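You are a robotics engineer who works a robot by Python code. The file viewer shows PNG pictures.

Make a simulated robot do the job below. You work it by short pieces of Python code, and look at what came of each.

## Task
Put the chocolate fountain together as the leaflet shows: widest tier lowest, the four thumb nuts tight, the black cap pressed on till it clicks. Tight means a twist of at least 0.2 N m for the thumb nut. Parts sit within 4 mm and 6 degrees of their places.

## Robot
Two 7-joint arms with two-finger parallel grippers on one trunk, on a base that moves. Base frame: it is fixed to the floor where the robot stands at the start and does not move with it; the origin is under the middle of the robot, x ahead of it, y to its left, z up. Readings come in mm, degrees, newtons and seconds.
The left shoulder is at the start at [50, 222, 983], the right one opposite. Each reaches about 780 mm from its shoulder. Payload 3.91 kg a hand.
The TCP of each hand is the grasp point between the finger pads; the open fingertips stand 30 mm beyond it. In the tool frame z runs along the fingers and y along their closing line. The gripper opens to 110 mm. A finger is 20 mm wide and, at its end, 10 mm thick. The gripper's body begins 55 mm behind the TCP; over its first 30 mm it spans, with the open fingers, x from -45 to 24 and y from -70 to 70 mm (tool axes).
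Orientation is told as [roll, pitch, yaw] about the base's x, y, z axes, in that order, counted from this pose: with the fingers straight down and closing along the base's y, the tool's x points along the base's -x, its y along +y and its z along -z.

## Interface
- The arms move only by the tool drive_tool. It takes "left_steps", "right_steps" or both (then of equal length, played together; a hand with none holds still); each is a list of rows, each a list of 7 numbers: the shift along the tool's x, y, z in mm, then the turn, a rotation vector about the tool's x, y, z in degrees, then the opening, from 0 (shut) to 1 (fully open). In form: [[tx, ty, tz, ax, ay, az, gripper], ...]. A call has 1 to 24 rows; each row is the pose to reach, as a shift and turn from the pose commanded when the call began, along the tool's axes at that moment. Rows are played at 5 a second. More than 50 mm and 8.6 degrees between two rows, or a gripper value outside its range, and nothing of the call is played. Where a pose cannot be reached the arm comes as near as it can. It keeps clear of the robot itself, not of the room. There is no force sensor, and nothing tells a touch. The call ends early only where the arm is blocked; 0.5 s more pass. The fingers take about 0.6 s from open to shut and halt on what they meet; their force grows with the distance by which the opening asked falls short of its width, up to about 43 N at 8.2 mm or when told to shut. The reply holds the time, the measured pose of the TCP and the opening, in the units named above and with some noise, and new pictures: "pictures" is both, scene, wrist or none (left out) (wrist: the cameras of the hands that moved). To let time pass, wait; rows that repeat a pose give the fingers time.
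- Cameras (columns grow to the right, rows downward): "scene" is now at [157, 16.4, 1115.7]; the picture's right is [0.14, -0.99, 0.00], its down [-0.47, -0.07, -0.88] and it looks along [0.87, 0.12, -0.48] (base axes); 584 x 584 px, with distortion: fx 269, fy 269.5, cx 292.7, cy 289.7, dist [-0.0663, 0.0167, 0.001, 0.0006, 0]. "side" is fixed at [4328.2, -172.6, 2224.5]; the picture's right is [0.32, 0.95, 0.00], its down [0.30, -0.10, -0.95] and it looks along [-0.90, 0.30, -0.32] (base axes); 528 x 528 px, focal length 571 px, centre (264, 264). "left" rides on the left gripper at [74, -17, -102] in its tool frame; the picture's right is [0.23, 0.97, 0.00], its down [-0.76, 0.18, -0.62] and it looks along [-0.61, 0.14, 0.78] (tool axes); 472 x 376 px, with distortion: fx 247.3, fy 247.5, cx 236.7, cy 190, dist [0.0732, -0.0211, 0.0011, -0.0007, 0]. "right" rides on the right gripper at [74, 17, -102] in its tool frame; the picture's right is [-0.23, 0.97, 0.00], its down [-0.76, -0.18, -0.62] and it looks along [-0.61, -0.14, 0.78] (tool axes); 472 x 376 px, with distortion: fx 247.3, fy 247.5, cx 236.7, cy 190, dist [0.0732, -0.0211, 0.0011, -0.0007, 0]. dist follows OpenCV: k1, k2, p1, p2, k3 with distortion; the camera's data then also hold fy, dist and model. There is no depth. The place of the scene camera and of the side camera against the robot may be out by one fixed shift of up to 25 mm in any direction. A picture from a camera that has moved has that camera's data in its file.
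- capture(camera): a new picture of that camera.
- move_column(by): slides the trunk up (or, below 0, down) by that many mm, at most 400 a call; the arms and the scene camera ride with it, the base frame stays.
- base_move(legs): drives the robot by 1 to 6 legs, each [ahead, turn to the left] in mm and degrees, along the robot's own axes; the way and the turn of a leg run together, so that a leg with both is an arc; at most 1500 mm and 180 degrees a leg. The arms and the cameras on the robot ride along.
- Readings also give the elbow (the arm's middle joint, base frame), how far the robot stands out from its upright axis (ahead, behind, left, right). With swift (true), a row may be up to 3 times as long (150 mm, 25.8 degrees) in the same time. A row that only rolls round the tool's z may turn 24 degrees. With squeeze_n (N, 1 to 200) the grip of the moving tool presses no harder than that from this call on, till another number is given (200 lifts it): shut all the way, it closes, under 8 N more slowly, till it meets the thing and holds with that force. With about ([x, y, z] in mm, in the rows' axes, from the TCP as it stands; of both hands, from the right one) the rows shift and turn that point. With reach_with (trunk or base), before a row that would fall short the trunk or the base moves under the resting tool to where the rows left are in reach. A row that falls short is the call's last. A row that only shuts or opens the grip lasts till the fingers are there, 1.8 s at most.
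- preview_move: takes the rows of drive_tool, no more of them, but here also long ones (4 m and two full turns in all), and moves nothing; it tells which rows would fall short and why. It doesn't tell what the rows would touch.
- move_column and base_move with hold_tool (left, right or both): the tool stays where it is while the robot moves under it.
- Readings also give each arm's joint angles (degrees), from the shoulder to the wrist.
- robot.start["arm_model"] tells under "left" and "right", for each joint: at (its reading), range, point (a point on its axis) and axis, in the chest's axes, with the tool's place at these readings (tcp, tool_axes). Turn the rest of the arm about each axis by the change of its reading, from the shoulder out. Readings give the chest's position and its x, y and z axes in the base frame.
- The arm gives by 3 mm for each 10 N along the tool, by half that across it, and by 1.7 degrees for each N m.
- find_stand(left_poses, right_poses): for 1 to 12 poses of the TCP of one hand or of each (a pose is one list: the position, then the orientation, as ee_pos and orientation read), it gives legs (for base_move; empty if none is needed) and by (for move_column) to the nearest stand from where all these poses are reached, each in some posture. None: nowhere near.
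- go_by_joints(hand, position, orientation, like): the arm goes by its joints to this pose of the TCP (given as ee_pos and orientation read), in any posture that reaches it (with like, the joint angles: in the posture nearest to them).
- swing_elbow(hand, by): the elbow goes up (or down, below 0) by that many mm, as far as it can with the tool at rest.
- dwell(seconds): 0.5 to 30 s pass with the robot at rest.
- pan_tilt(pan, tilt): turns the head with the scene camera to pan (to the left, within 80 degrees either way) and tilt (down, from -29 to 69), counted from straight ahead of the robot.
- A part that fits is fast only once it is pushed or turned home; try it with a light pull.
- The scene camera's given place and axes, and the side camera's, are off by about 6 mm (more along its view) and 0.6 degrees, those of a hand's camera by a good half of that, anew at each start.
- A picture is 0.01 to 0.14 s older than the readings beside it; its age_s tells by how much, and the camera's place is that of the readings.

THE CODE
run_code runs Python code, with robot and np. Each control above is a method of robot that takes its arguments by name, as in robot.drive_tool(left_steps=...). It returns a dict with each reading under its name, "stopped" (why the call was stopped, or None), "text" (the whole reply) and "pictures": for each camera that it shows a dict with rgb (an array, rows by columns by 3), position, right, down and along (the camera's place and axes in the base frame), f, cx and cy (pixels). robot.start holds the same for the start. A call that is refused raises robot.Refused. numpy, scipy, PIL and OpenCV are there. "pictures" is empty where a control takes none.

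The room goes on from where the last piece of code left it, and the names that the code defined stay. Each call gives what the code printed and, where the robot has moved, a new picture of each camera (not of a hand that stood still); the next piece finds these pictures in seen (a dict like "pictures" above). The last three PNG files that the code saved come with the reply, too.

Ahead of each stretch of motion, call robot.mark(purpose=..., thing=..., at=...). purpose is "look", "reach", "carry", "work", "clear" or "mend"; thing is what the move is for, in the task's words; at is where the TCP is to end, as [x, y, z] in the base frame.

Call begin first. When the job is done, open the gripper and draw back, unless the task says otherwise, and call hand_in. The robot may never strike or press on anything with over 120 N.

Request:
begin()

```text
The code runs in /workdir/runs/start0.
time: 0.0
left_ee_pos: [495.0, 169.0, 929.2]
left_orientation: [0.0, 0.1, 0.0]
left_width: 110.1
left_joint angles: [91.4, 30.7, -65.5, 81.8, 87.5, -115.2, 50.9]
left_elbow: [315.1, 355.3, 997.4]
right_ee_pos: [479.0, -202.6, 975.5]
right_orientation: [0.0, 0.0, 0.1]
right_width: 110.1
right_joint angles: [102.1, 36.6, -73.0, 82.3, -82.9, 115.2, -131.3]
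right_elbow: [291.1, -385.4, 1037.9]
trunk travel left (down, up): [-225.0, 257.0]
robot x, y, heading: [3.4, 0.2, 0.2]
stands out: [543.0, 293.0, 431.0, 455.0]
chest position: [-0.2, -0.3, 982.9]
chest axes: [[1.0, 0.0, 0.0], [0.0, 1.0, 0.0], [0.0, 0.0, 1.0]]
head pan, tilt: [8.0, 28.6]
at 0 s; pictures: scene, right, left, side
```

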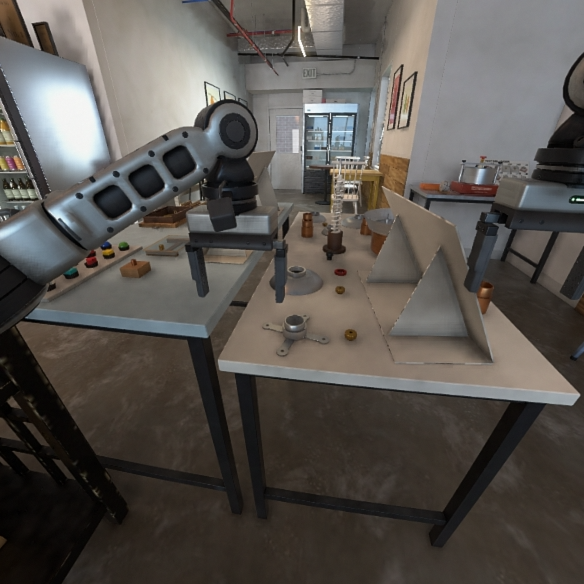

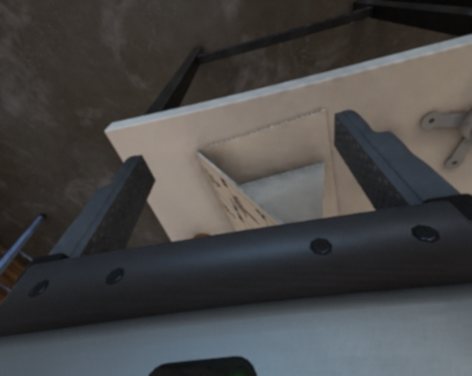

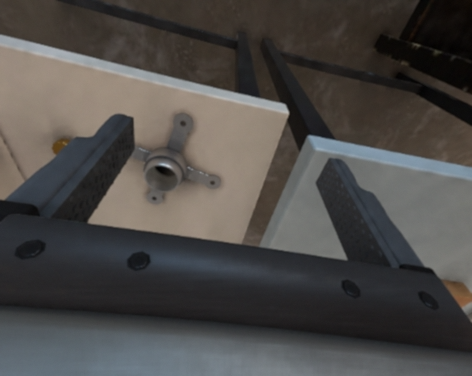

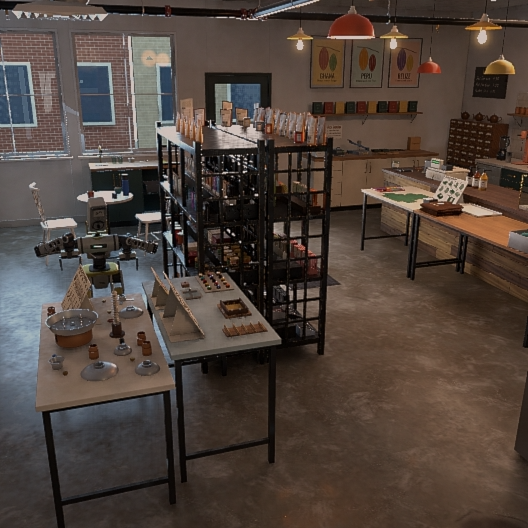

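```python
from PIL import Image
import cv2, os
print(robot.start.keys())
print(robot.start['text'])
P=robot.start['pictures']
for k,v in P.items():
    print(k,{kk:vv for kk,vv in v.items() if kk!='rgb'})
print(robot.start['arm_model'])
def crop(img,box,s,name):
    im=Image.fromarray(img).crop(box); im=im.resize((int(im.width*s),int(im.height*s)),Image.LANCZOS); im.save(name)
crop(P['scene']['rgb'],(200,150,520,420),4,'a.png')
crop(P['side']['rgb'],(20,240,290,430),5,'b.png')
```

```text
dict_keys(['stopped', 'text', 'time', 'left_ee_pos', 'left_orientation', 'left_width', 'left_joint angles', 'left_elbow', 'right_ee_pos', 'right_orientation', 'right_width', 'right_joint angles', 'right_elbow', 'trunk travel left (down, up)', 'robot x, y, heading', 'stands out', 'chest position', 'chest axes', 'head pan, tilt', 'pictures', 'arm_model'])
time: 0.0
left_ee_pos: [495.0, 169.0, 929.2]
left_orientation: [0.0, 0.1, 0.0]
left_width: 110.1
left_joint angles: [91.4, 30.7, -65.5, 81.8, 87.5, -115.2, 50.9]
left_elbow: [315.1, 355.3, 997.4]
right_ee_pos: [479.0, -202.6, 975.5]
right_orientation: [0.0, 0.0, 0.1]
right_width: 110.1
right_joint angles: [102.1, 36.6, -73.0, 82.3, -82.9, 115.2, -131.3]
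right_elbow: [291.1, -385.4, 1037.9]
trunk travel left (down, up): [-225.0, 257.0]
robot x, y, heading: [3.4, 0.2, 0.2]
stands out: [543.0, 293.0, 431.0, 455.0]
chest position: [-0.2, -0.3, 982.9]
chest axes: [[1.0, 0.0, 0.0], [0.0, 1.0, 0.0], [0.0, 0.0, 1.0]]
head pan, tilt: [8.0, 28.6]
scene {'position': array([ 157. ,   16.4, 1115.7]), 'right': array([ 0.1385, -0.9904,  0.    ]), 'down': array([-0.4737, -0.0663, -0.8782]), 'along': array([ 0.8697,  0.1217, -0.4784]), 'f': 269.0, 'cx': 292.7, 'cy': 289.7, 'fy': 269.5, 'dist': array([-0.0663,  0.0167,  0.001 ,  0.0006,  0.    ]), 'model': 'radial', 'age_s': 0.046}
right {'position': array([ 405.4, -184.4, 1077.7]), 'right': array([ 0.2283,  0.9736, -0.    ]), 'down': array([ 0.7608, -0.1784,  0.6239]), 'along': array([ 0.6074, -0.1424, -0.7815]), 'f': 247.3, 'cx': 236.7, 'cy': 190.0, 'fy': 247.5, 'dist': array([ 0.0732, -0.0211,  0.0011, -0.0007,  0.    ]), 'model': 'radial', 'age_s': 0.035}
left {'position': array([ 421.3,  151.7, 1032.9]), 'right': array([-0.2273,  0.9738,  0.001 ]), 'down': array([0.7611, 0.177 , 0.6241]), 'along': array([ 0.6075,  0.1426, -0.7814]), 'f': 247.3, 'cx': 236.7, 'cy': 190.0, 'fy': 247.5, 'dist': array([ 0.0732, -0.0211,  0.0011, -0.0007,  0.    ]), 'model': 'radial', 'age_s': 0.031}
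side {'position': array([4328.2, -172.6, 2224.5]), 'right': array([0.3213, 0.947 , 0.    ]), 'down': array([ 0.3042, -0.1032, -0.947 ]), 'along': array([-0.8968,  0.3043, -0.3212]), 'f': 570.8, 'cx': 264.0, 'cy': 264.0, 'age_s': 0.04}
{'left': {'at': [91.4, 30.67, -65.46, 81.84, 87.5, -115.17, 50.89], 'range': [[-66.0, 170.0], [-23.0, 147.0], [-147.0, 147.0], [2.0, 144.0], [-164.0, 164.0], [-115.0, 115.0], [-172.0, 172.0]], 'point': [[50.0, 157.8, 0.0], [50.0, 222.2, 0.0], [126.8, 267.8, 1.9], [315.0, 358.4, 14.8], [383.4, 306.0, 53.2], [495.2, 168.5, 136.5], [495.2, 168.5, 81.5]], 'axis': [[0.0, -1.0, 0.0], [-0.0245, 0.0, 0.9997], [-0.8599, -0.51, -0.0211], [0.234, -0.3572, -0.9042], [-0.5712, 0.7021, -0.4252], [-0.7758, -0.631, 0.0002], [0.0002, 0.0, 1.0]], 'slides': [False, False, False, False, False, False, False], 'tcp': [495.2, 168.5, -53.5], 'tool_axes': [[-1.0, -0.0003, 0.0002], [-0.0003, 1.0, 0.0], [-0.0002, 0.0, -1.0]]}, 'right': {'at': [102.1, 36.64, -72.95, 82.29, -82.88, 115.16, -131.3], 'range': [[-66.0, 170.0], [-23.0, 147.0], [-147.0, 147.0], [2.0, 144.0], [-164.0, 164.0], [-115.0, 115.0], [-172.0, 172.0]], 'point': [[50.0, -157.8, 0.0], [50.0, -222.2, 0.0], [120.0, -275.5, 15.0], [293.4, -384.5, 58.2], [362.7, -335.7, 99.6], [479.6, -202.5, 182.9], [479.6, -202.5, 127.9]], 'axis': [[0.0, -1.0, 0.0], [0.2096, 0.0, -0.9778], [0.7845, -0.5968, 0.1682], [-0.3715, -0.2352, 0.8982], [0.5973, 0.6801, 0.4251], [-0.7514, 0.6599, 0.0], [0.0, 0.0, -1.0]], 'slides': [False, False, False, False, False, False, False], 'tcp': [479.6, -202.5, -7.1], 'tool_axes': [[-1.0, -0.0001, 0.0], [-0.0001, 1.0, 0.0], [0.0, 0.0, -1.0]]}}
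at 0 s; pictures: a.png, b.png
```

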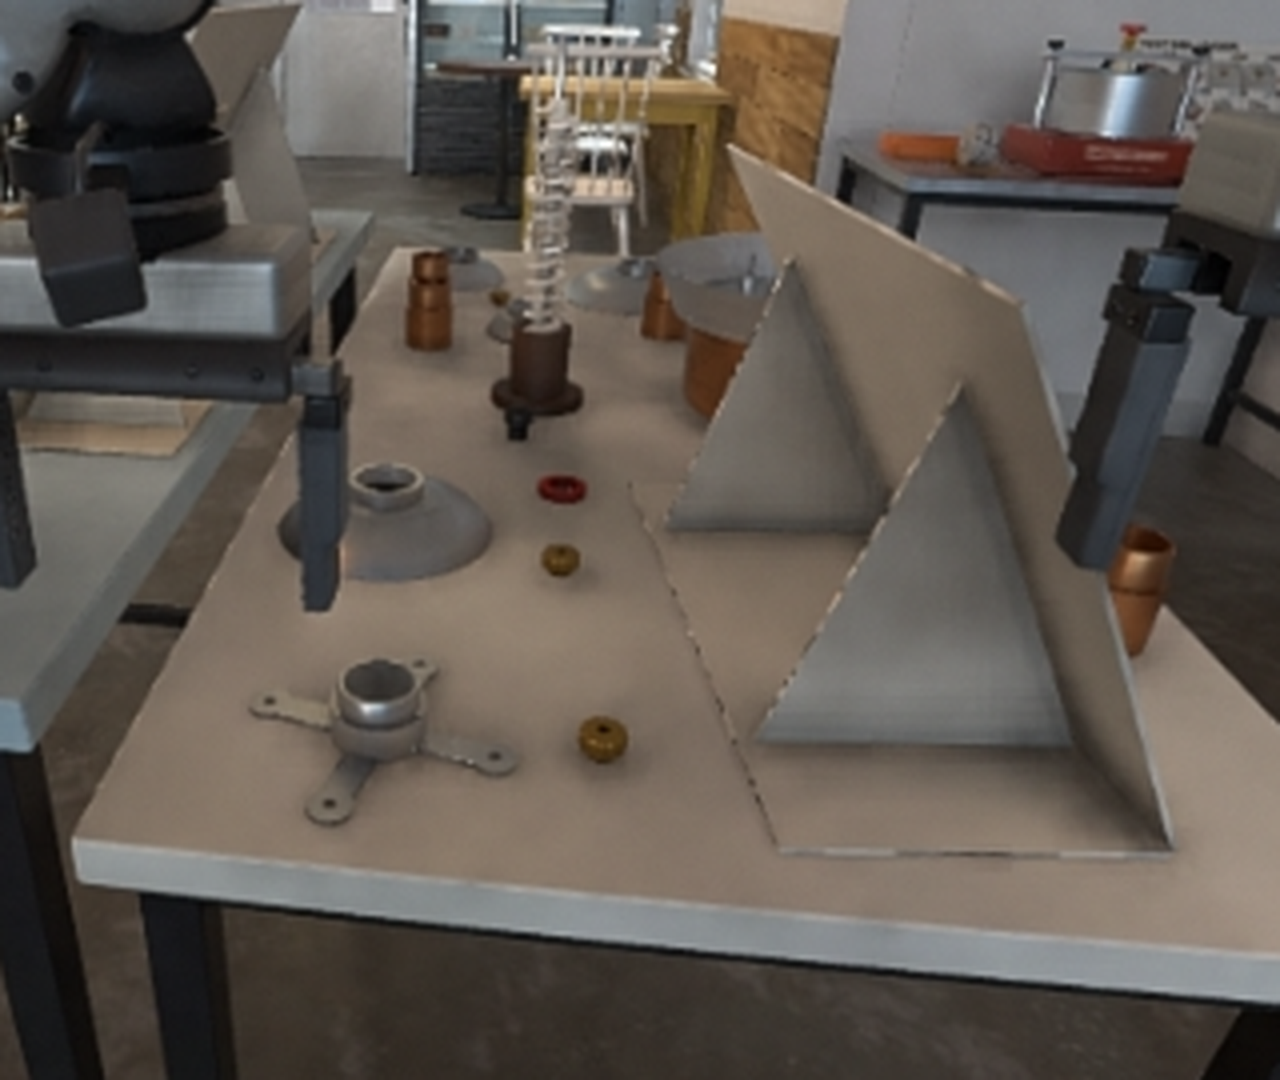

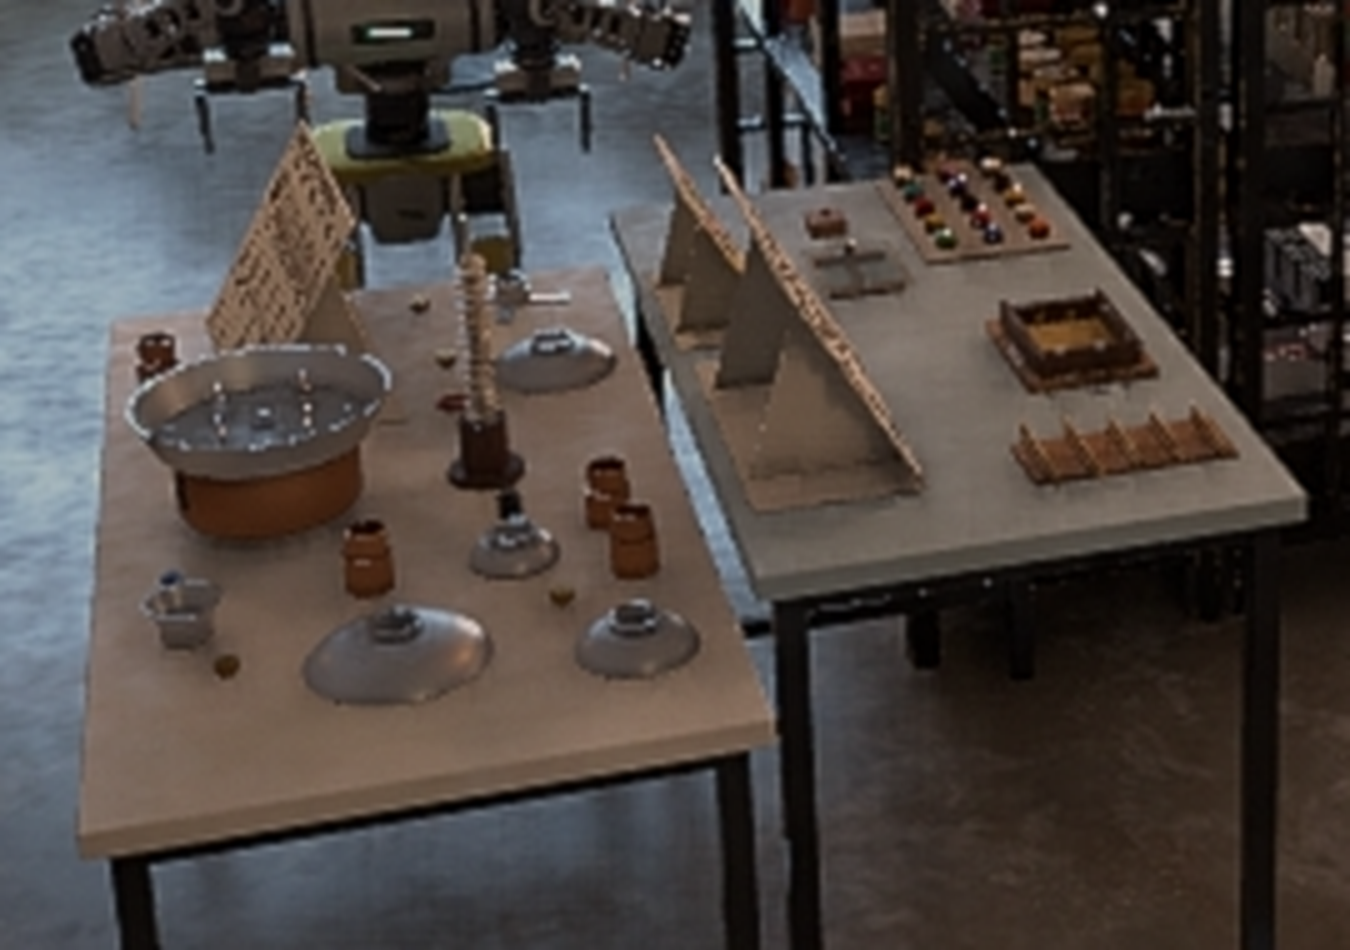

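```python
from scipy.spatial.transform import Rotation as Rot
np.set_printoptions(precision=1,suppress=True,linewidth=160)
def Kd(c):
    K=np.array([[c['f'],0,c['cx']],[0,c.get('fy',c['f']),c['cy']],[0,0,1.]]); d=np.array(c.get('dist',np.zeros(5)),float); return K,d
def Rc(c): return np.array([c['right'],c['down'],c['along']],float).T
def ray(c,uv):
    K,d=Kd(c)
    p=cv2.undistortPointsIter(np.array([[uv]],float),K,d,None,None,(cv2.TERM_CRITERIA_COUNT|cv2.TERM_CRITERIA_EPS,50,1e-9))[0,0]
    v=Rc(c)@np.array([p[0],p[1],1.]); return np.array(c['position'],float),v/np.linalg.norm(v)
def onz(c,uv,z):
    o,v=ray(c,uv); return o+v*(z-o[2])/v[2]
def proj(c,X):
    X=np.atleast_2d(np.array(X,float)); K,d=Kd(c)
    Y=(X-np.array(c['position']))@Rc(c)
    p,_=cv2.projectPoints(Y,np.zeros(3),np.zeros(3),K,d); return p[:,0].squeeze()
def tri(obs):
    A=np.zeros((3,3));b=np.zeros(3);rs=[]
    for c,uv in obs:
        o,v=ray(c,uv);M=np.eye(3)-np.outer(v,v);A+=M;b+=M@o;rs.append((o,M))
    X=np.linalg.solve(A,b);return X,[round(float(np.linalg.norm(M@(X-o))),1) for o,M in rs]
S=P['scene'];SD=P['side'];L=P['left'];R_=P['right']
print(tri([(S,(219,360)),(L,(287,109))]))
print(tri([(S,(579,393)),(R_,(107,124))]))
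print(tri([(S,(282,351)),(L,(183,123))]))
print(tri([(S,(219,360)),(SD,(20+605/5,240+268/5))]))
print(tri([(S,(579,393)),(SD,(20+113/5,240+325/5))]))
for z in (740,760,780):
    print(z,[onz(SD,(20+u/5,240+v/5),z) for u,v in [(605,268),(113,325),(80,838),(775,715)]])
```

```text
(array([513.2, 219.8, 756. ]), [11.5, 11.5])
(array([ 489.8, -377. ,  786.4]), [10.1, 10.1])
(array([568. , 106.3, 738.7]), [11.3, 11.3])
(array([525.8, 210.3, 744.3]), [3.6, 3.6])
(array([ 528.2, -440. ,  744.4]), [0.5, 0.5])
740 [array([518.8, 207.8, 740. ]), array([ 515.8, -441.2,  740. ]), array([1811. , -437.8,  740. ]), array([1799.4,  214.2,  740. ])]
760 [array([570.1, 202.6, 760. ]), array([ 567.2, -437.6,  760. ]), array([1844.9, -434.2,  760. ]), array([1833.4,  209. ,  760. ])]
780 [array([621.4, 197.5, 780. ]), array([ 618.5, -434. ,  780. ]), array([1878.9, -430.6,  780. ]), array([1867.5,  203.8,  780. ])]
at 0 s; pictures: none, as the robot has not moved
```

```python
print('stool leg',onz(S,(573,358),0),onz(R_,(45,215),0))
print('table2 legs',onz(S,(503,262),0),onz(S,(530,283),0),onz(S,(410,225),0))
print('legs', onz(S,(435,545),0),onz(S,(262,517),0))
print('side floor', [onz(SD,uv,0) for uv in [(0,300),(0,400),(0,500),(45,265),(60,270),(85,262)]])
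crop(P['scene']['rgb'],(384,130,584,430),4,'a.png')
crop(P['side']['rgb'],(0,140,264,404),4,'b.png')
```

```text
stool leg [ 1559.1 -1530.1     0. ] [ 1168.2 -1511.3     0. ]
table2 legs [ 3156.7 -1941.3     0. ] [ 2634.8 -1919.5     0. ] [ 4581.4 -1255.      0. ]
legs [ 545.3 -393.3    0. ] [547.5 178.7   0. ]
side floor [array([-1664.6,  -991.4,     0. ]), array([ 370.4, -816.5,    0. ]), array([1458., -723.,    0.]), array([-2696.4,  -580.6,     0. ]), array([-2445.9,  -409.3,     0. ]), array([-2660.1,  -118.8,     0. ])]
at 0 s; pictures: a.png, b.png
```

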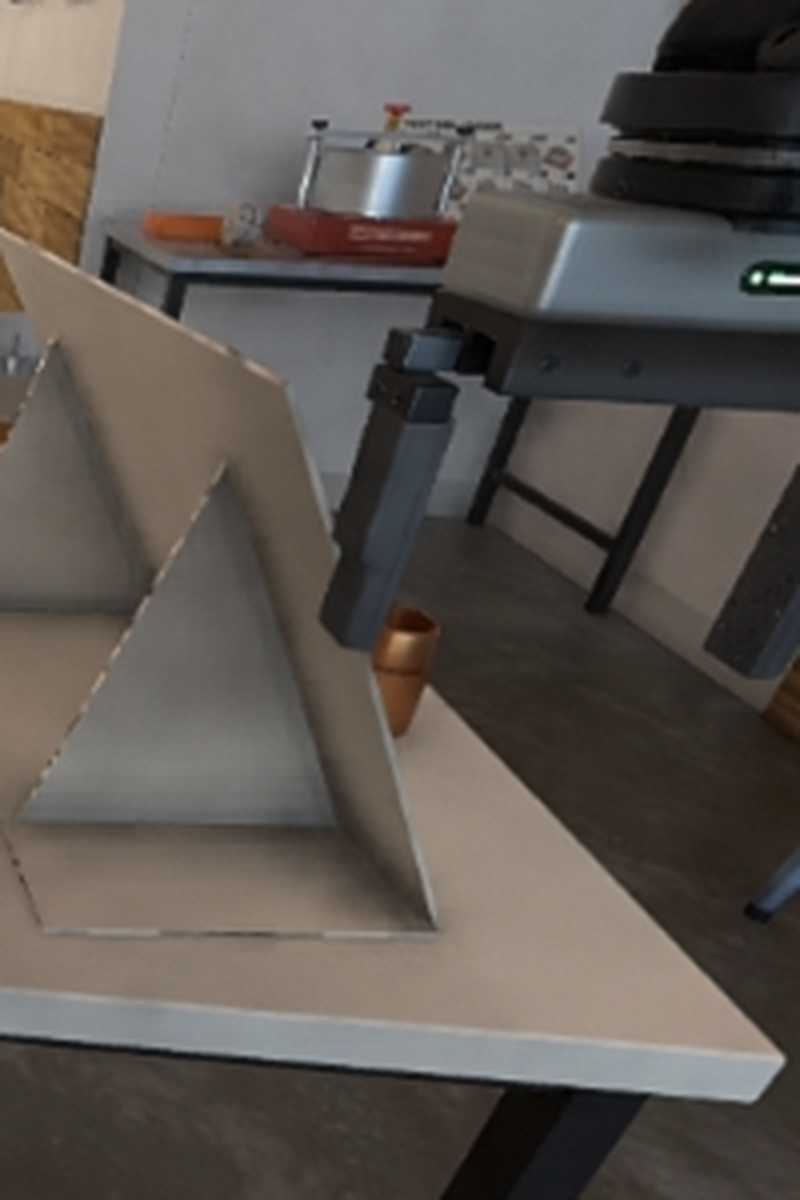

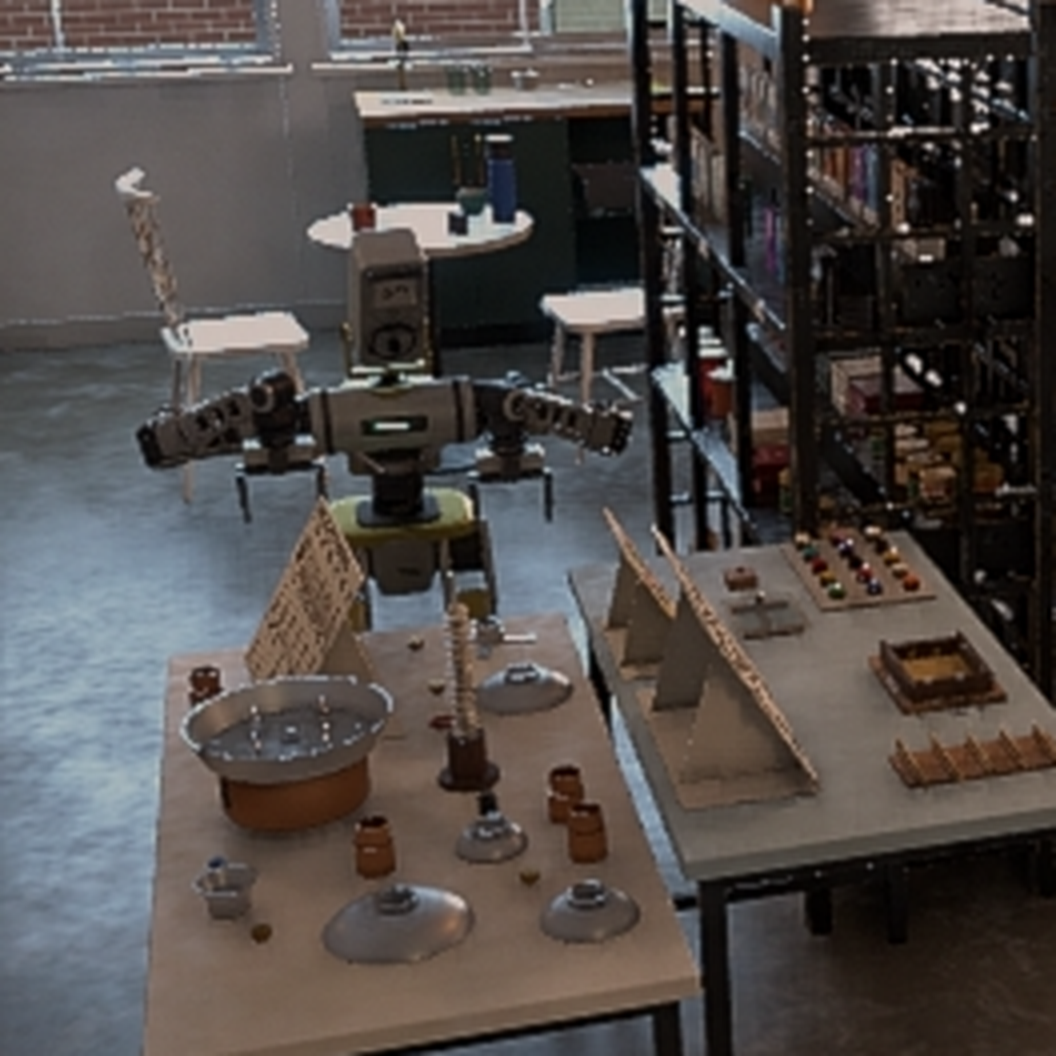

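```python
sc=lambda u,v:(200+u/4,150+v/4)
sd=lambda u,v:(20+u/5,240+v/5)
ZT=745
for n,a,z in [('spider',(378,740),750),('nutA',(603,738),755),('nutB',(560,560),755),('red',(562,488),750),('tierA',(385,535),748),('black',(517,428),752),('auger',(537,398),750),('tubeA',(430,342),745),('tubeR',(1130,645),745),('tubeC',(660,333),745)]:
    print(n,onz(S,sc(*a),z))
for n,a,z in [('nutA',(420,305),755),('nutB',(445,360),755),('nutC',(562,597),755),('nutD',(227,665),755),('crown',(185,635),745),('blue',(170,582),755),('base',(270,505),745),('big',(400,665),748),('mid',(637,650),748),('small',(514,555),748),('tubeA',(608,520),745),('tubeB',(635,567),745),('tubeC',(370,585),745),('black',(511,503),755),('auger',(486,472),750),('tierA',(557,368),748),('leafl',(207,325),760),('leaftop',(303,122),1000)]:
    print(n,onz(SD,sd(*a),z))
print('leaf',onz(S,sc(1172,850),746),onz(S,sc(778,850),746),onz(S,sc(630,483),746))
print(tri([(S,sc(1020,302)),(SD,sd(303,122))]),tri([(S,sc(730,146)),(SD,sd(355,222))]))
robot.mark(purpose='look',thing='the way round the table',at=[479,-203,976])
r=robot.pan_tilt(pan=-62,tilt=35)
print(r['text'])
```

```text
spider [618.9  77.1 750. ]
nutA [630.7 -43.6 755. ]
nutB [829.4 -23.3 755. ]
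red [961.8 -27.3 750. ]
tierA [863.5 104.6 748. ]
black [1083.1   11.4  752. ]
auger [1171.1   -6.6  750. ]
tubeA [1354.5  115.4  745. ]
tubeR [ 784.6 -390.2  745. ]
tubeC [1431.7 -151.3  745. ]
nutA [613.4 -49.1 755. ]
nutB [814.4 -31.6 755. ]
nutC [1508.5   38.   755. ]
nutD [1546. -304.  755.]
crown [1446.6 -346.2  745. ]
blue [1337.3 -360.9  755. ]
base [1155.6 -254.5  745. ]
big [1590.1 -135.8  748. ]
mid [1637.1   99.8  748. ]
small [1378.9   -0.4  748. ]
tubeA [1319.6  110.2  745. ]
tubeB [1444.9  123.7  745. ]
tubeC [1394.3 -155.7  745. ]
black [1260.6    8.3  755. ]
auger [1157.3  -10.9  750. ]
tierA [870.1 103.1 748. ]
leafl [ 607.  -320.3  760. ]
leaftop [ 524.5 -172.8 1000. ]
leaf [ 588.2 -321.3  746. ] [ 565.2 -125.6  746. ] [988.7 -84.  746. ]
(array([ 574.5, -170.9, 1014.5]), [2.5, 2.5]) (array([ 978.2, -125.3, 1014.5]), [1.1, 1.1])
time: 1.8
left_ee_pos: [495.0, 169.0, 929.2]
left_orientation: [0.0, 0.1, 0.0]
left_width: 110.1
left_joint angles: [91.4, 30.7, -65.5, 81.8, 87.5, -115.2, 50.9]
left_elbow: [315.1, 355.3, 997.4]
right_ee_pos: [479.0, -202.6, 975.5]
right_orientation: [0.0, 0.0, 0.1]
right_width: 110.1
right_joint angles: [102.1, 36.6, -73.0, 82.3, -82.9, 115.2, -131.3]
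right_elbow: [291.1, -385.4, 1037.9]
trunk travel left (down, up): [-225.0, 257.0]
robot x, y, heading: [3.4, 0.2, 0.2]
stands out: [543.0, 293.0, 431.0, 455.0]
chest position: [-0.2, -0.3, 982.9]
chest axes: [[1.0, 0.0, 0.0], [0.0, 1.0, 0.0], [0.0, 0.0, 1.0]]
head pan, tilt: [-62.0, 35.0]
at 2 s; pictures: scene, side
```

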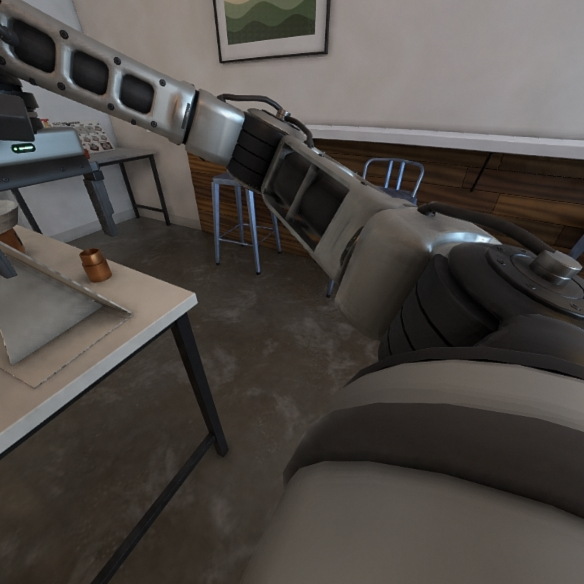

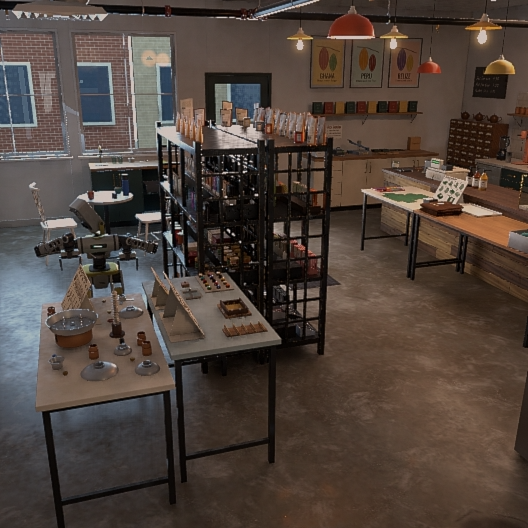

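```python
S2=seen['scene']
for uv in [(218,264),(258,273),(280,251),(328,295),(200,229),(340,266),(223,453)]:
    print(uv,onz(S2,uv,0))
print(onz(S2,(196,294),745))
crop(S2['rgb'],(150,120,450,340),4,'a.png')
import inspect
print([m for m in dir(robot) if not m.startswith('_')])
for nm,lp in [('bowl',[[1155,-255,900,0,0,90]]),('spider',[[615,80,780,0,0,90]]),('mid',[[1637,100,790,0,0,90]])]:
    try:
        r=robot.find_stand(left_poses=lp); print(nm,r['text'])
    except Exception as e: print(e)
```

```text
(218, 264) [ 1560.3 -1528.8     0. ]
(258, 273) [ 1182.7 -1565.5     0. ]
(280, 251) [ 1221.4 -1974.9     0. ]
(328, 295) [  587.2 -1550.7     0. ]
(200, 229) [ 2247.9 -2026.9     0. ]
(340, 266) [  651.  -1973.4     0. ]
(223, 453) [ 554.6 -389.     0. ]
[ 521.2 -432.5  745. ]
['Refused', 'start']
bowl legs: [[0.0, -42.0], [1009.0, 0.0], [0.0, 42.0]]
by: 0.0
spider legs: [[150.0, 0.0]]
by: 0.0
mid legs: None
by: None
at 2 s; pictures: scene, side, a.png
```

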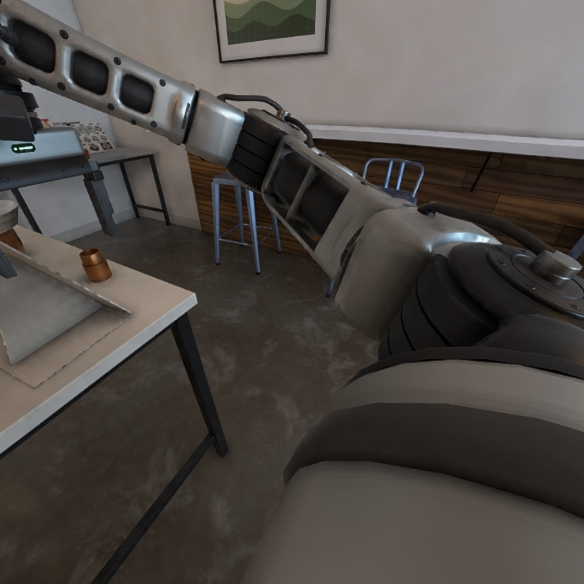

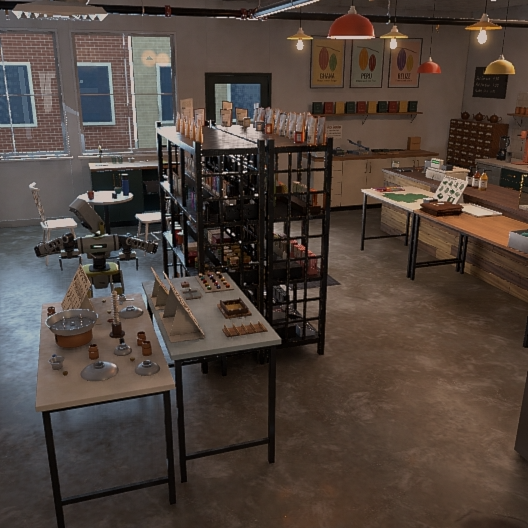

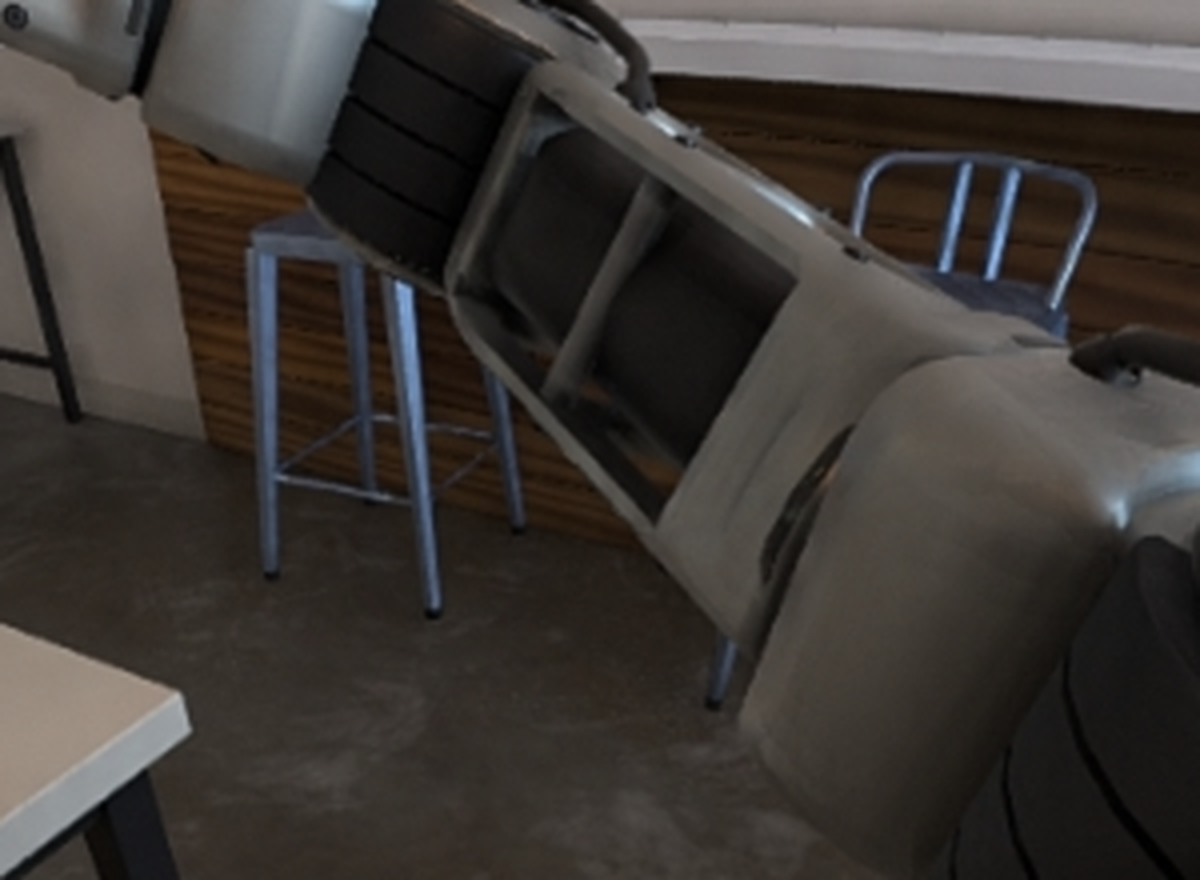

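```python
import time
R0=np.diag([-1.,1,-1])
def Rori(o): return Rot.from_euler('xyz',o,degrees=True).as_matrix()@R0
def ori(R): return Rot.from_matrix(R@R0.T).as_euler('xyz',degrees=True)
def avg(cam,n=6):
    rs=[robot.capture(camera=cam) for i in range(n)]
    c=dict(rs[-1]['pictures'][cam]); c['rgb']=np.mean([r['pictures'][cam]['rgb'].astype(float) for r in rs],0).round().astype(np.uint8)
    for k in ('position','right','down','along'): c[k]=np.mean([r['pictures'][cam][k] for r in rs],0)
    return c,rs
c,rs=avg('left',5)
print(rs[-1]['text'])
for r in rs: print(r.get('left_ee_pos'),r.get('left_orientation'),r['pictures']['left']['position'],r.get('time'))
L0=c
R0c,rs2=avg('right',5)
def show(c,box,s,name,pts=None,gain=1.0,gamma=1.0,grid=True):
    x0,y0,x1,y1=[int(round(b)) for b in box]
    img=np.array(Image.fromarray(c['rgb']).crop((x0,y0,x1,y1))).astype(float)
    img=np.clip(255*(img*gain/255)**gamma,0,255).astype(np.uint8)
    im=cv2.resize(img,None,fx=s,fy=s,interpolation=cv2.INTER_CUBIC)
    if grid:
        st=10 if (x1-x0)<=160 else (20 if (x1-x0)<=320 else 50)
        for u in range((x0//st+1)*st,x1,st):
            X=int((u-x0+.5)*s); cv2.line(im,(X,0),(X,8),(255,255,0),1); cv2.putText(im,str(u),(X-12,20),0,0.4,(255,255,0),1)
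        for v in range((y0//st+1)*st,y1,st):
            Y=int((v-y0+.5)*s); cv2.line(im,(0,Y),(8,Y),(255,255,0),1); cv2.putText(im,str(v),(10,Y+4),0,0.4,(255,255,0),1)
    if pts is not None:
        for p in np.atleast_2d(pts):
            if np.all(np.abs(p)<5000): cv2.circle(im,(int(round((p[0]-x0+.5)*s)),int(round((p[1]-y0+.5)*s))),1,(0,255,0),-1)
    if name: Image.fromarray(im).save(name)
    return im
def fingerpts(p,R,w):
    pts=[]
    for sy in(-1,1):
        for x in(-10,10):
            for z in np.arange(-30,31,5): pts.append([x,sy*w/2,z])
            pts.append([x,sy*(w/2+10),30])
    return p+np.array(pts)@R.T
st=robot.start
show(L0,(0,50,472,300),3,'a.png',proj(L0,fingerpts(np.array(st['left_ee_pos']),Rori(st['left_orientation']),110)),gamma=.7)
show(R0c,(0,50,472,300),3,'b.png',proj(R0c,fingerpts(np.array(st['right_ee_pos']),Rori(st['right_orientation']),110)),gamma=.7)
```

```text
taken
None None [ 421.3  151.7 1033. ] None
None None [ 421.3  151.7 1033. ] None
None None [ 421.3  151.7 1033. ] None
None None [ 421.3  151.7 1033. ] None
None None [ 421.3  151.7 1033. ] None
at 2 s; pictures: a.png, b.png
```

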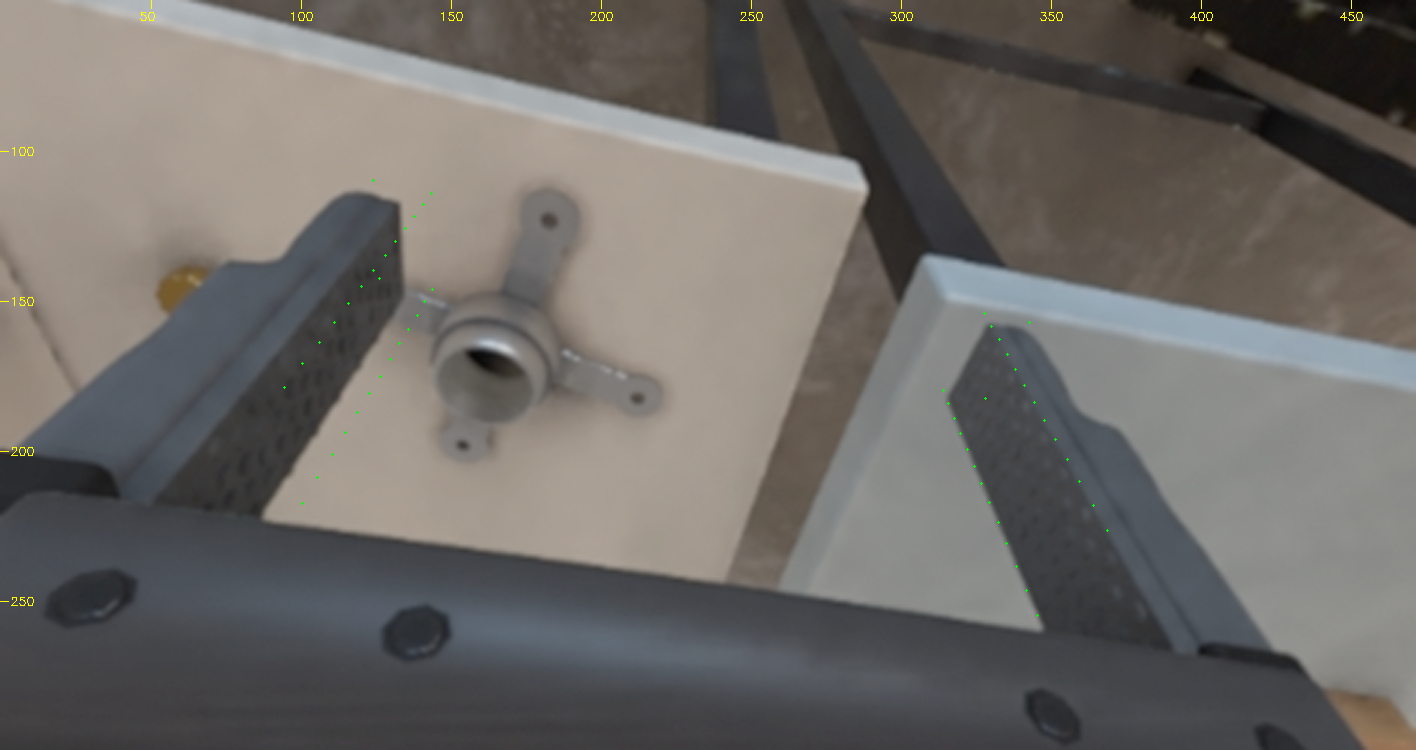

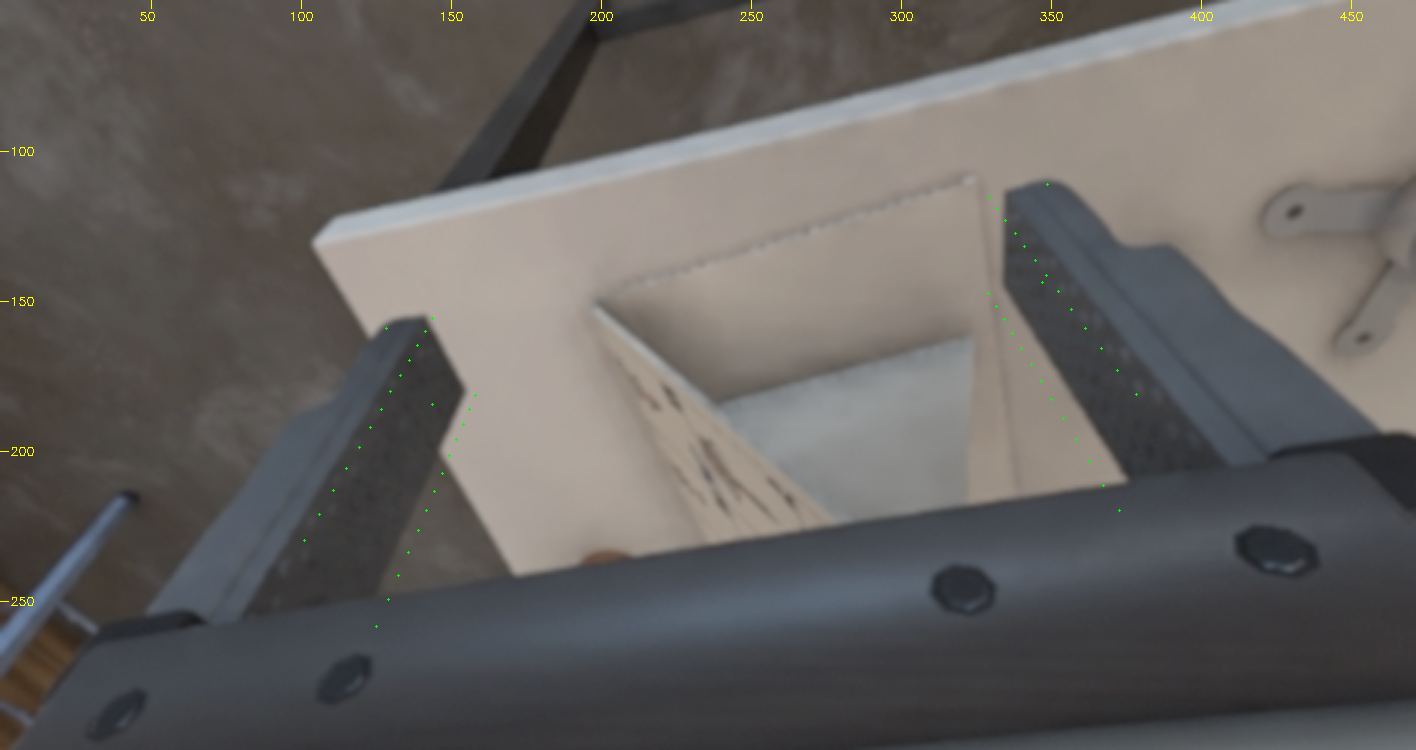

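```python
from scipy.optimize import least_squares
from scipy.spatial.transform import Slerp
AM=robot.start['arm_model']
ST={k:v for k,v in robot.start.items() if k not in('pictures','text','arm_model')}
CMD={h:[np.array(ST[h+'_ee_pos'],float),Rori(ST[h+'_orientation']),1.0] for h in('left','right')}
LOG=[]
def upd(r):
    for k,v in r.items():
        if k not in('pictures','text'): ST[k]=v
    LOG.append({k:v for k,v in r.items() if k not in('pictures',)})
    if r.get('stopped'): print('STOPPED:',r['stopped'])
    return r
def meas(h): return np.array(ST[h+'_ee_pos'],float),Rori(ST[h+'_orientation'])
def sync(*hs):
    for h in hs or('left','right'): CMD[h][0],CMD[h][1]=meas(h)
def rep(*hs):
    for h in hs or('left','right'):
        print(h,'pos',ST[h+'_ee_pos'],'ori',ST[h+'_orientation'],'w',ST[h+'_width'],'| cmd',CMD[h][0],ori(CMD[h][1]),'\n    q',ST[h+'_joint angles'],'elb',ST[h+'_elbow'])
    print('t',ST['time'],'base',ST['robot x, y, heading'],'chest',ST['chest position'],'out',ST['stands out'])
def Rz(a): return Rot.from_euler('z',a,degrees=True).as_matrix()
def Rt(yaw,tilt=0,az=None):
    # fingers down with given yaw, then leaned by tilt so that the fingers point toward azimuth az
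    az=yaw if az is None else az
    ax=np.array([np.sin(np.radians(az)),-np.cos(np.radians(az)),0])
    return Rot.from_rotvec(ax*np.radians(tilt)).as_matrix()@Rz(yaw)@R0
def path(h,wps,v=42,w=7.5,blend=30,n=None,vend=0.35,start=None):
    # wps: list of (pos,R,grip); smooth rows in the base frame
    p0,Rr,g0=start or CMD[h]; ps=[p0];Rs=[Rr];gs=[g0]
    for p,R,g in wps:
        ps.append(ps[-1] if p is None else np.array(p,float));Rs.append(Rs[-1] if R is None else R);gs.append(gs[-1] if g is None else g)
    cost=[max(np.linalg.norm(ps[i+1]-ps[i])/v,np.degrees(Rot.from_matrix(Rs[i].T@Rs[i+1]).magnitude())/w,0.05) for i in range(len(ps)-1)]
    T=np.r_[0,np.cumsum(cost)];ps=np.array(ps)
    tt=np.linspace(0,T[-1],600)
    Pp=np.c_[[np.interp(tt,T,ps[:,k]) for k in range(3)]].T
    if blend and len(ps)>2:
        k=int(min(120,blend/v/T[-1]*600))
        if k>1:
            ext=np.r_[2*Pp[0]-Pp[k:0:-1],Pp,2*Pp[-1]-Pp[-2:-k-2:-1]]
            ker=np.bartlett(2*k+1);ker/=ker.sum()
            Pp=np.c_[[np.convolve(ext[:,j],ker,'valid') for j in range(3)]].T
    n0=int(np.ceil(T[-1]+(1.0 if T[-1]>1 else 0.3)))
    n=max(n or 0,n0)
    wt=np.ones(n)
    if n>=3: wt[0]=0.6;wt[-1]=vend+0.05
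    s=np.cumsum(wt)/wt.sum()*T[-1]; s[-1]=T[-1]
    sl=Slerp(T,Rot.from_matrix(np.array(Rs)))
    return [(np.array([np.interp(t,tt,Pp[:,k]) for k in range(3)]),sl(min(t,T[-1])).as_matrix(),float(np.interp(t,T,gs))) for t in s]
def rows_of(h,poses):
    p0,Rr,_=CMD[h]
    out=[]
    for p,R,g in poses:
        out.append([float(x) for x in np.r_[Rr.T@(p-p0),np.degrees(Rot.from_matrix(Rr.T@R).as_rotvec()),min(1,max(0,g))]])
    return out
def play(left=None,right=None,pictures='none',**kw):
    N=max(len(left or[]),len(right or[]))
    seq={h:(q+[q[-1]]*(N-len(q))) for h,q in(('left',left),('right',right)) if q}
    i=0
    while i<N:
        m=min(24,N-i)
        while m>1 and any(np.degrees(Rot.from_matrix(CMD[h][1].T@q[j][1]).magnitude())>172 for h,q in seq.items() for j in range(i,i+m)): m-=1
        a={h+'_steps':rows_of(h,q[i:i+m]) for h,q in seq.items()}
        r=upd(robot.drive_tool(pictures=pictures,**a,**kw))
        for h,q in seq.items(): CMD[h]=list(q[i+m-1])
        extra=[l for l in r['text'].split('\n') if ':' not in l or l.split(':')[0] not in r]
        if extra: print('NOTE',extra)
        if r.get('stopped'): print(r['text']); return r
        i+=m
    return r
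def prev(left=None,right=None):
    a={}
    for h,q in(('left',left),('right',right)):
        if q:
            if len(q)>24: q=[q[int(j)] for j in np.linspace(0,len(q)-1,24).round()]
            a[h+'_steps']=rows_of(h,q)
    r=robot.preview_move(**a); print('PREVIEW',r['text']); return r
def fk(h,q,chest=None,axes=None):
    m=AM[h];T=np.eye(4);pts=[]
    for i in range(7):
        pts.append((T@np.r_[m['point'][i],1])[:3])
        R=Rot.from_rotvec(np.array(m['axis'][i])*np.radians(q[i]-m['at'][i])).as_matrix();p=np.array(m['point'][i])
        E=np.eye(4);E[:3,:3]=R;E[:3,3]=p-R@p;T=T@E
    c=np.array(ST['chest position'] if chest is None else chest);A=np.array(ST['chest axes']).T if axes is None else axes
    return c+A@(T@np.r_[m['tcp'],1])[:3],A@T[:3,:3]@np.array(m['tool_axes']).T,c+np.array(pts)@A.T
def ik(h,p,R,q0=None,chest=None,axes=None,wq=0.02):
    m=AM[h];q0=np.array(ST[h+'_joint angles'] if q0 is None else q0,float);lo,hi=np.array(m['range']).T
    def f(q):
        P_,R_,_=fk(h,q,chest,axes);return np.r_[P_-p,200*Rot.from_matrix(R_.T@R).as_rotvec(),wq*(q-q0)]
    s=least_squares(f,np.clip(q0,lo+1.01,hi-1.01),bounds=(lo+1,hi-1));return s.x,float(np.linalg.norm(s.fun[:6])),fk(h,s.x,chest,axes)[2]
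print('+x hole',tri([(L0,(153.8,197.7)),(R0c,(454,162.3))]),tri([(L0,(153.8,197.7)),(R0c,(454,162.3)),(S,sc(420,665))]))
for z in(745,750):
    H=np.array([onz(L0,uv,z) for uv in[(153.8,197.7),(212,181.8),(182.5,122.7)]]);print(z,H,(H[0]+H[2])/2,np.linalg.norm(H[0]-H[2]),np.degrees(np.arctan2(*(H[0]-H[2])[1::-1])))
    H=np.array([onz(S,sc(*uv),z) for uv in[(420,665),(268,705),(329,803),(495,756)]]);print(H,H.mean(0))
    print(onz(R0c,(431,120),z),onz(R0c,(454,162.3),z))
print('corner',onz(L0,(288.5,112),745),onz(R0c,(104,130.5),745))
print('leaf base',onz(R0c,(325,109),746),onz(R0c,(197.5,150),746),onz(R0c,(323,162),746))
print('nut',onz(L0,(62,146),754))
```

```text
+x hole (array([683.6,  86.4, 749.3]), [0.4, 0.4]) (array([679.1,  75.9, 756.7]), [11.9, 4.7, 15.6])
745 [[688.1  85.4 745. ]
 [638.5 165.9 745. ]
 [558.2 116.3 745. ]] [623.1 100.8 745. ] 133.5489456906292 -13.386158095174327
[[701.2  62.2 745. ]
 [648.3 145.1 745. ]
 [570.8  95.8 745. ]
 [620.1  13.5 745. ]] [635.1  79.2 745. ]
[605.5  40.8 745. ] [686.7  89.7 745. ]
750 [[683.5  86.5 750. ]
 [634.7 165.7 750. ]
 [555.8 116.9 750. ]] [619.6 101.7 750. ] 131.2303876057224 -13.386158095174324
[[693.8  61.6 750. ]
 [641.7 143.4 750. ]
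 [565.2  94.8 750. ]
 [613.9  13.5 750. ]] [628.7  78.3 750. ]
[602.5  37.4 750. ] [682.5  85.6 750. ]
corner [516.4 237.1 745. ] [ 515.9 -403.5  745. ]
leaf base [554.6 -97.3 746. ] [ 574.2 -285.   746. ] [ 639.5 -100.8  746. ]
nut [619.3 -22.1 754. ]
at 2 s; pictures: none, as the robot has not moved
```

```python
robot.mark(purpose='reach',thing='tower foot (four-armed part)',at=[620,102,790])
upd(robot.pan_tilt(pan=0,tilt=35))
r=upd(robot.base_move(legs=[[55,0]],hold_tool='right')); sync(); rep()
Lp=path('left',[([620,101.7,860],Rt(-13.4),0.68)])
prev(left=Lp)
r=play(left=Lp,pictures='wrist'); rep('left')
L1=r['pictures']['left']; print(L1['position'],L1['age_s'])
L1,_=avg('left',4); print(L1['position'])
show(L1,(100,0,400,250),4,'a.png',gamma=.8)
```

```text
left pos [550.4, 168.6, 930.0] ori [0.0, 0.1, 0.0] w 110.1 | cmd [550.4 168.6 930. ] [0.  0.1 0. ] 
    q [91.5, 30.6, -65.4, 81.8, 87.5, -115.2, 50.9] elb [370.2, 355.5, 999.6]
right pos [478.9, -202.7, 975.5] ori [0.0, 0.0, 0.1] w 110.1 | cmd [ 478.9 -202.7  975.5] [0.  0.  0.1] 
    q [102.8, 43.3, -71.9, 97.1, -76.2, 115.1, -121.6] elb [325.3, -414.8, 1039.1]
t 5.6 base [52.3, 0.7, 0.0] chest [54.5, -0.1, 981.9] out [543.0, 293.0, 431.0, 482.0]
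PREVIEW every row is in reach
left pos [618.5, 104.8, 860.9] ori [0.1, 0.2, -13.4] w 75.0 | cmd [620.  101.7 860. ] [  0.    0.  -13.4] 
    q [93.6, 15.3, -82.1, 57.7, 88.1, -99.6, 29.1] elb [394.8, 282.8, 1002.8]
t 6.8 base [52.4, 0.7, 0.0] chest [54.7, -0.1, 982.9] out [613.0, 293.0, 349.0, 482.0]
[543.4 105.2 962.6] 0.026
[543.4 105.2 962.6]
at 7 s; pictures: scene, left, side, a.png
```

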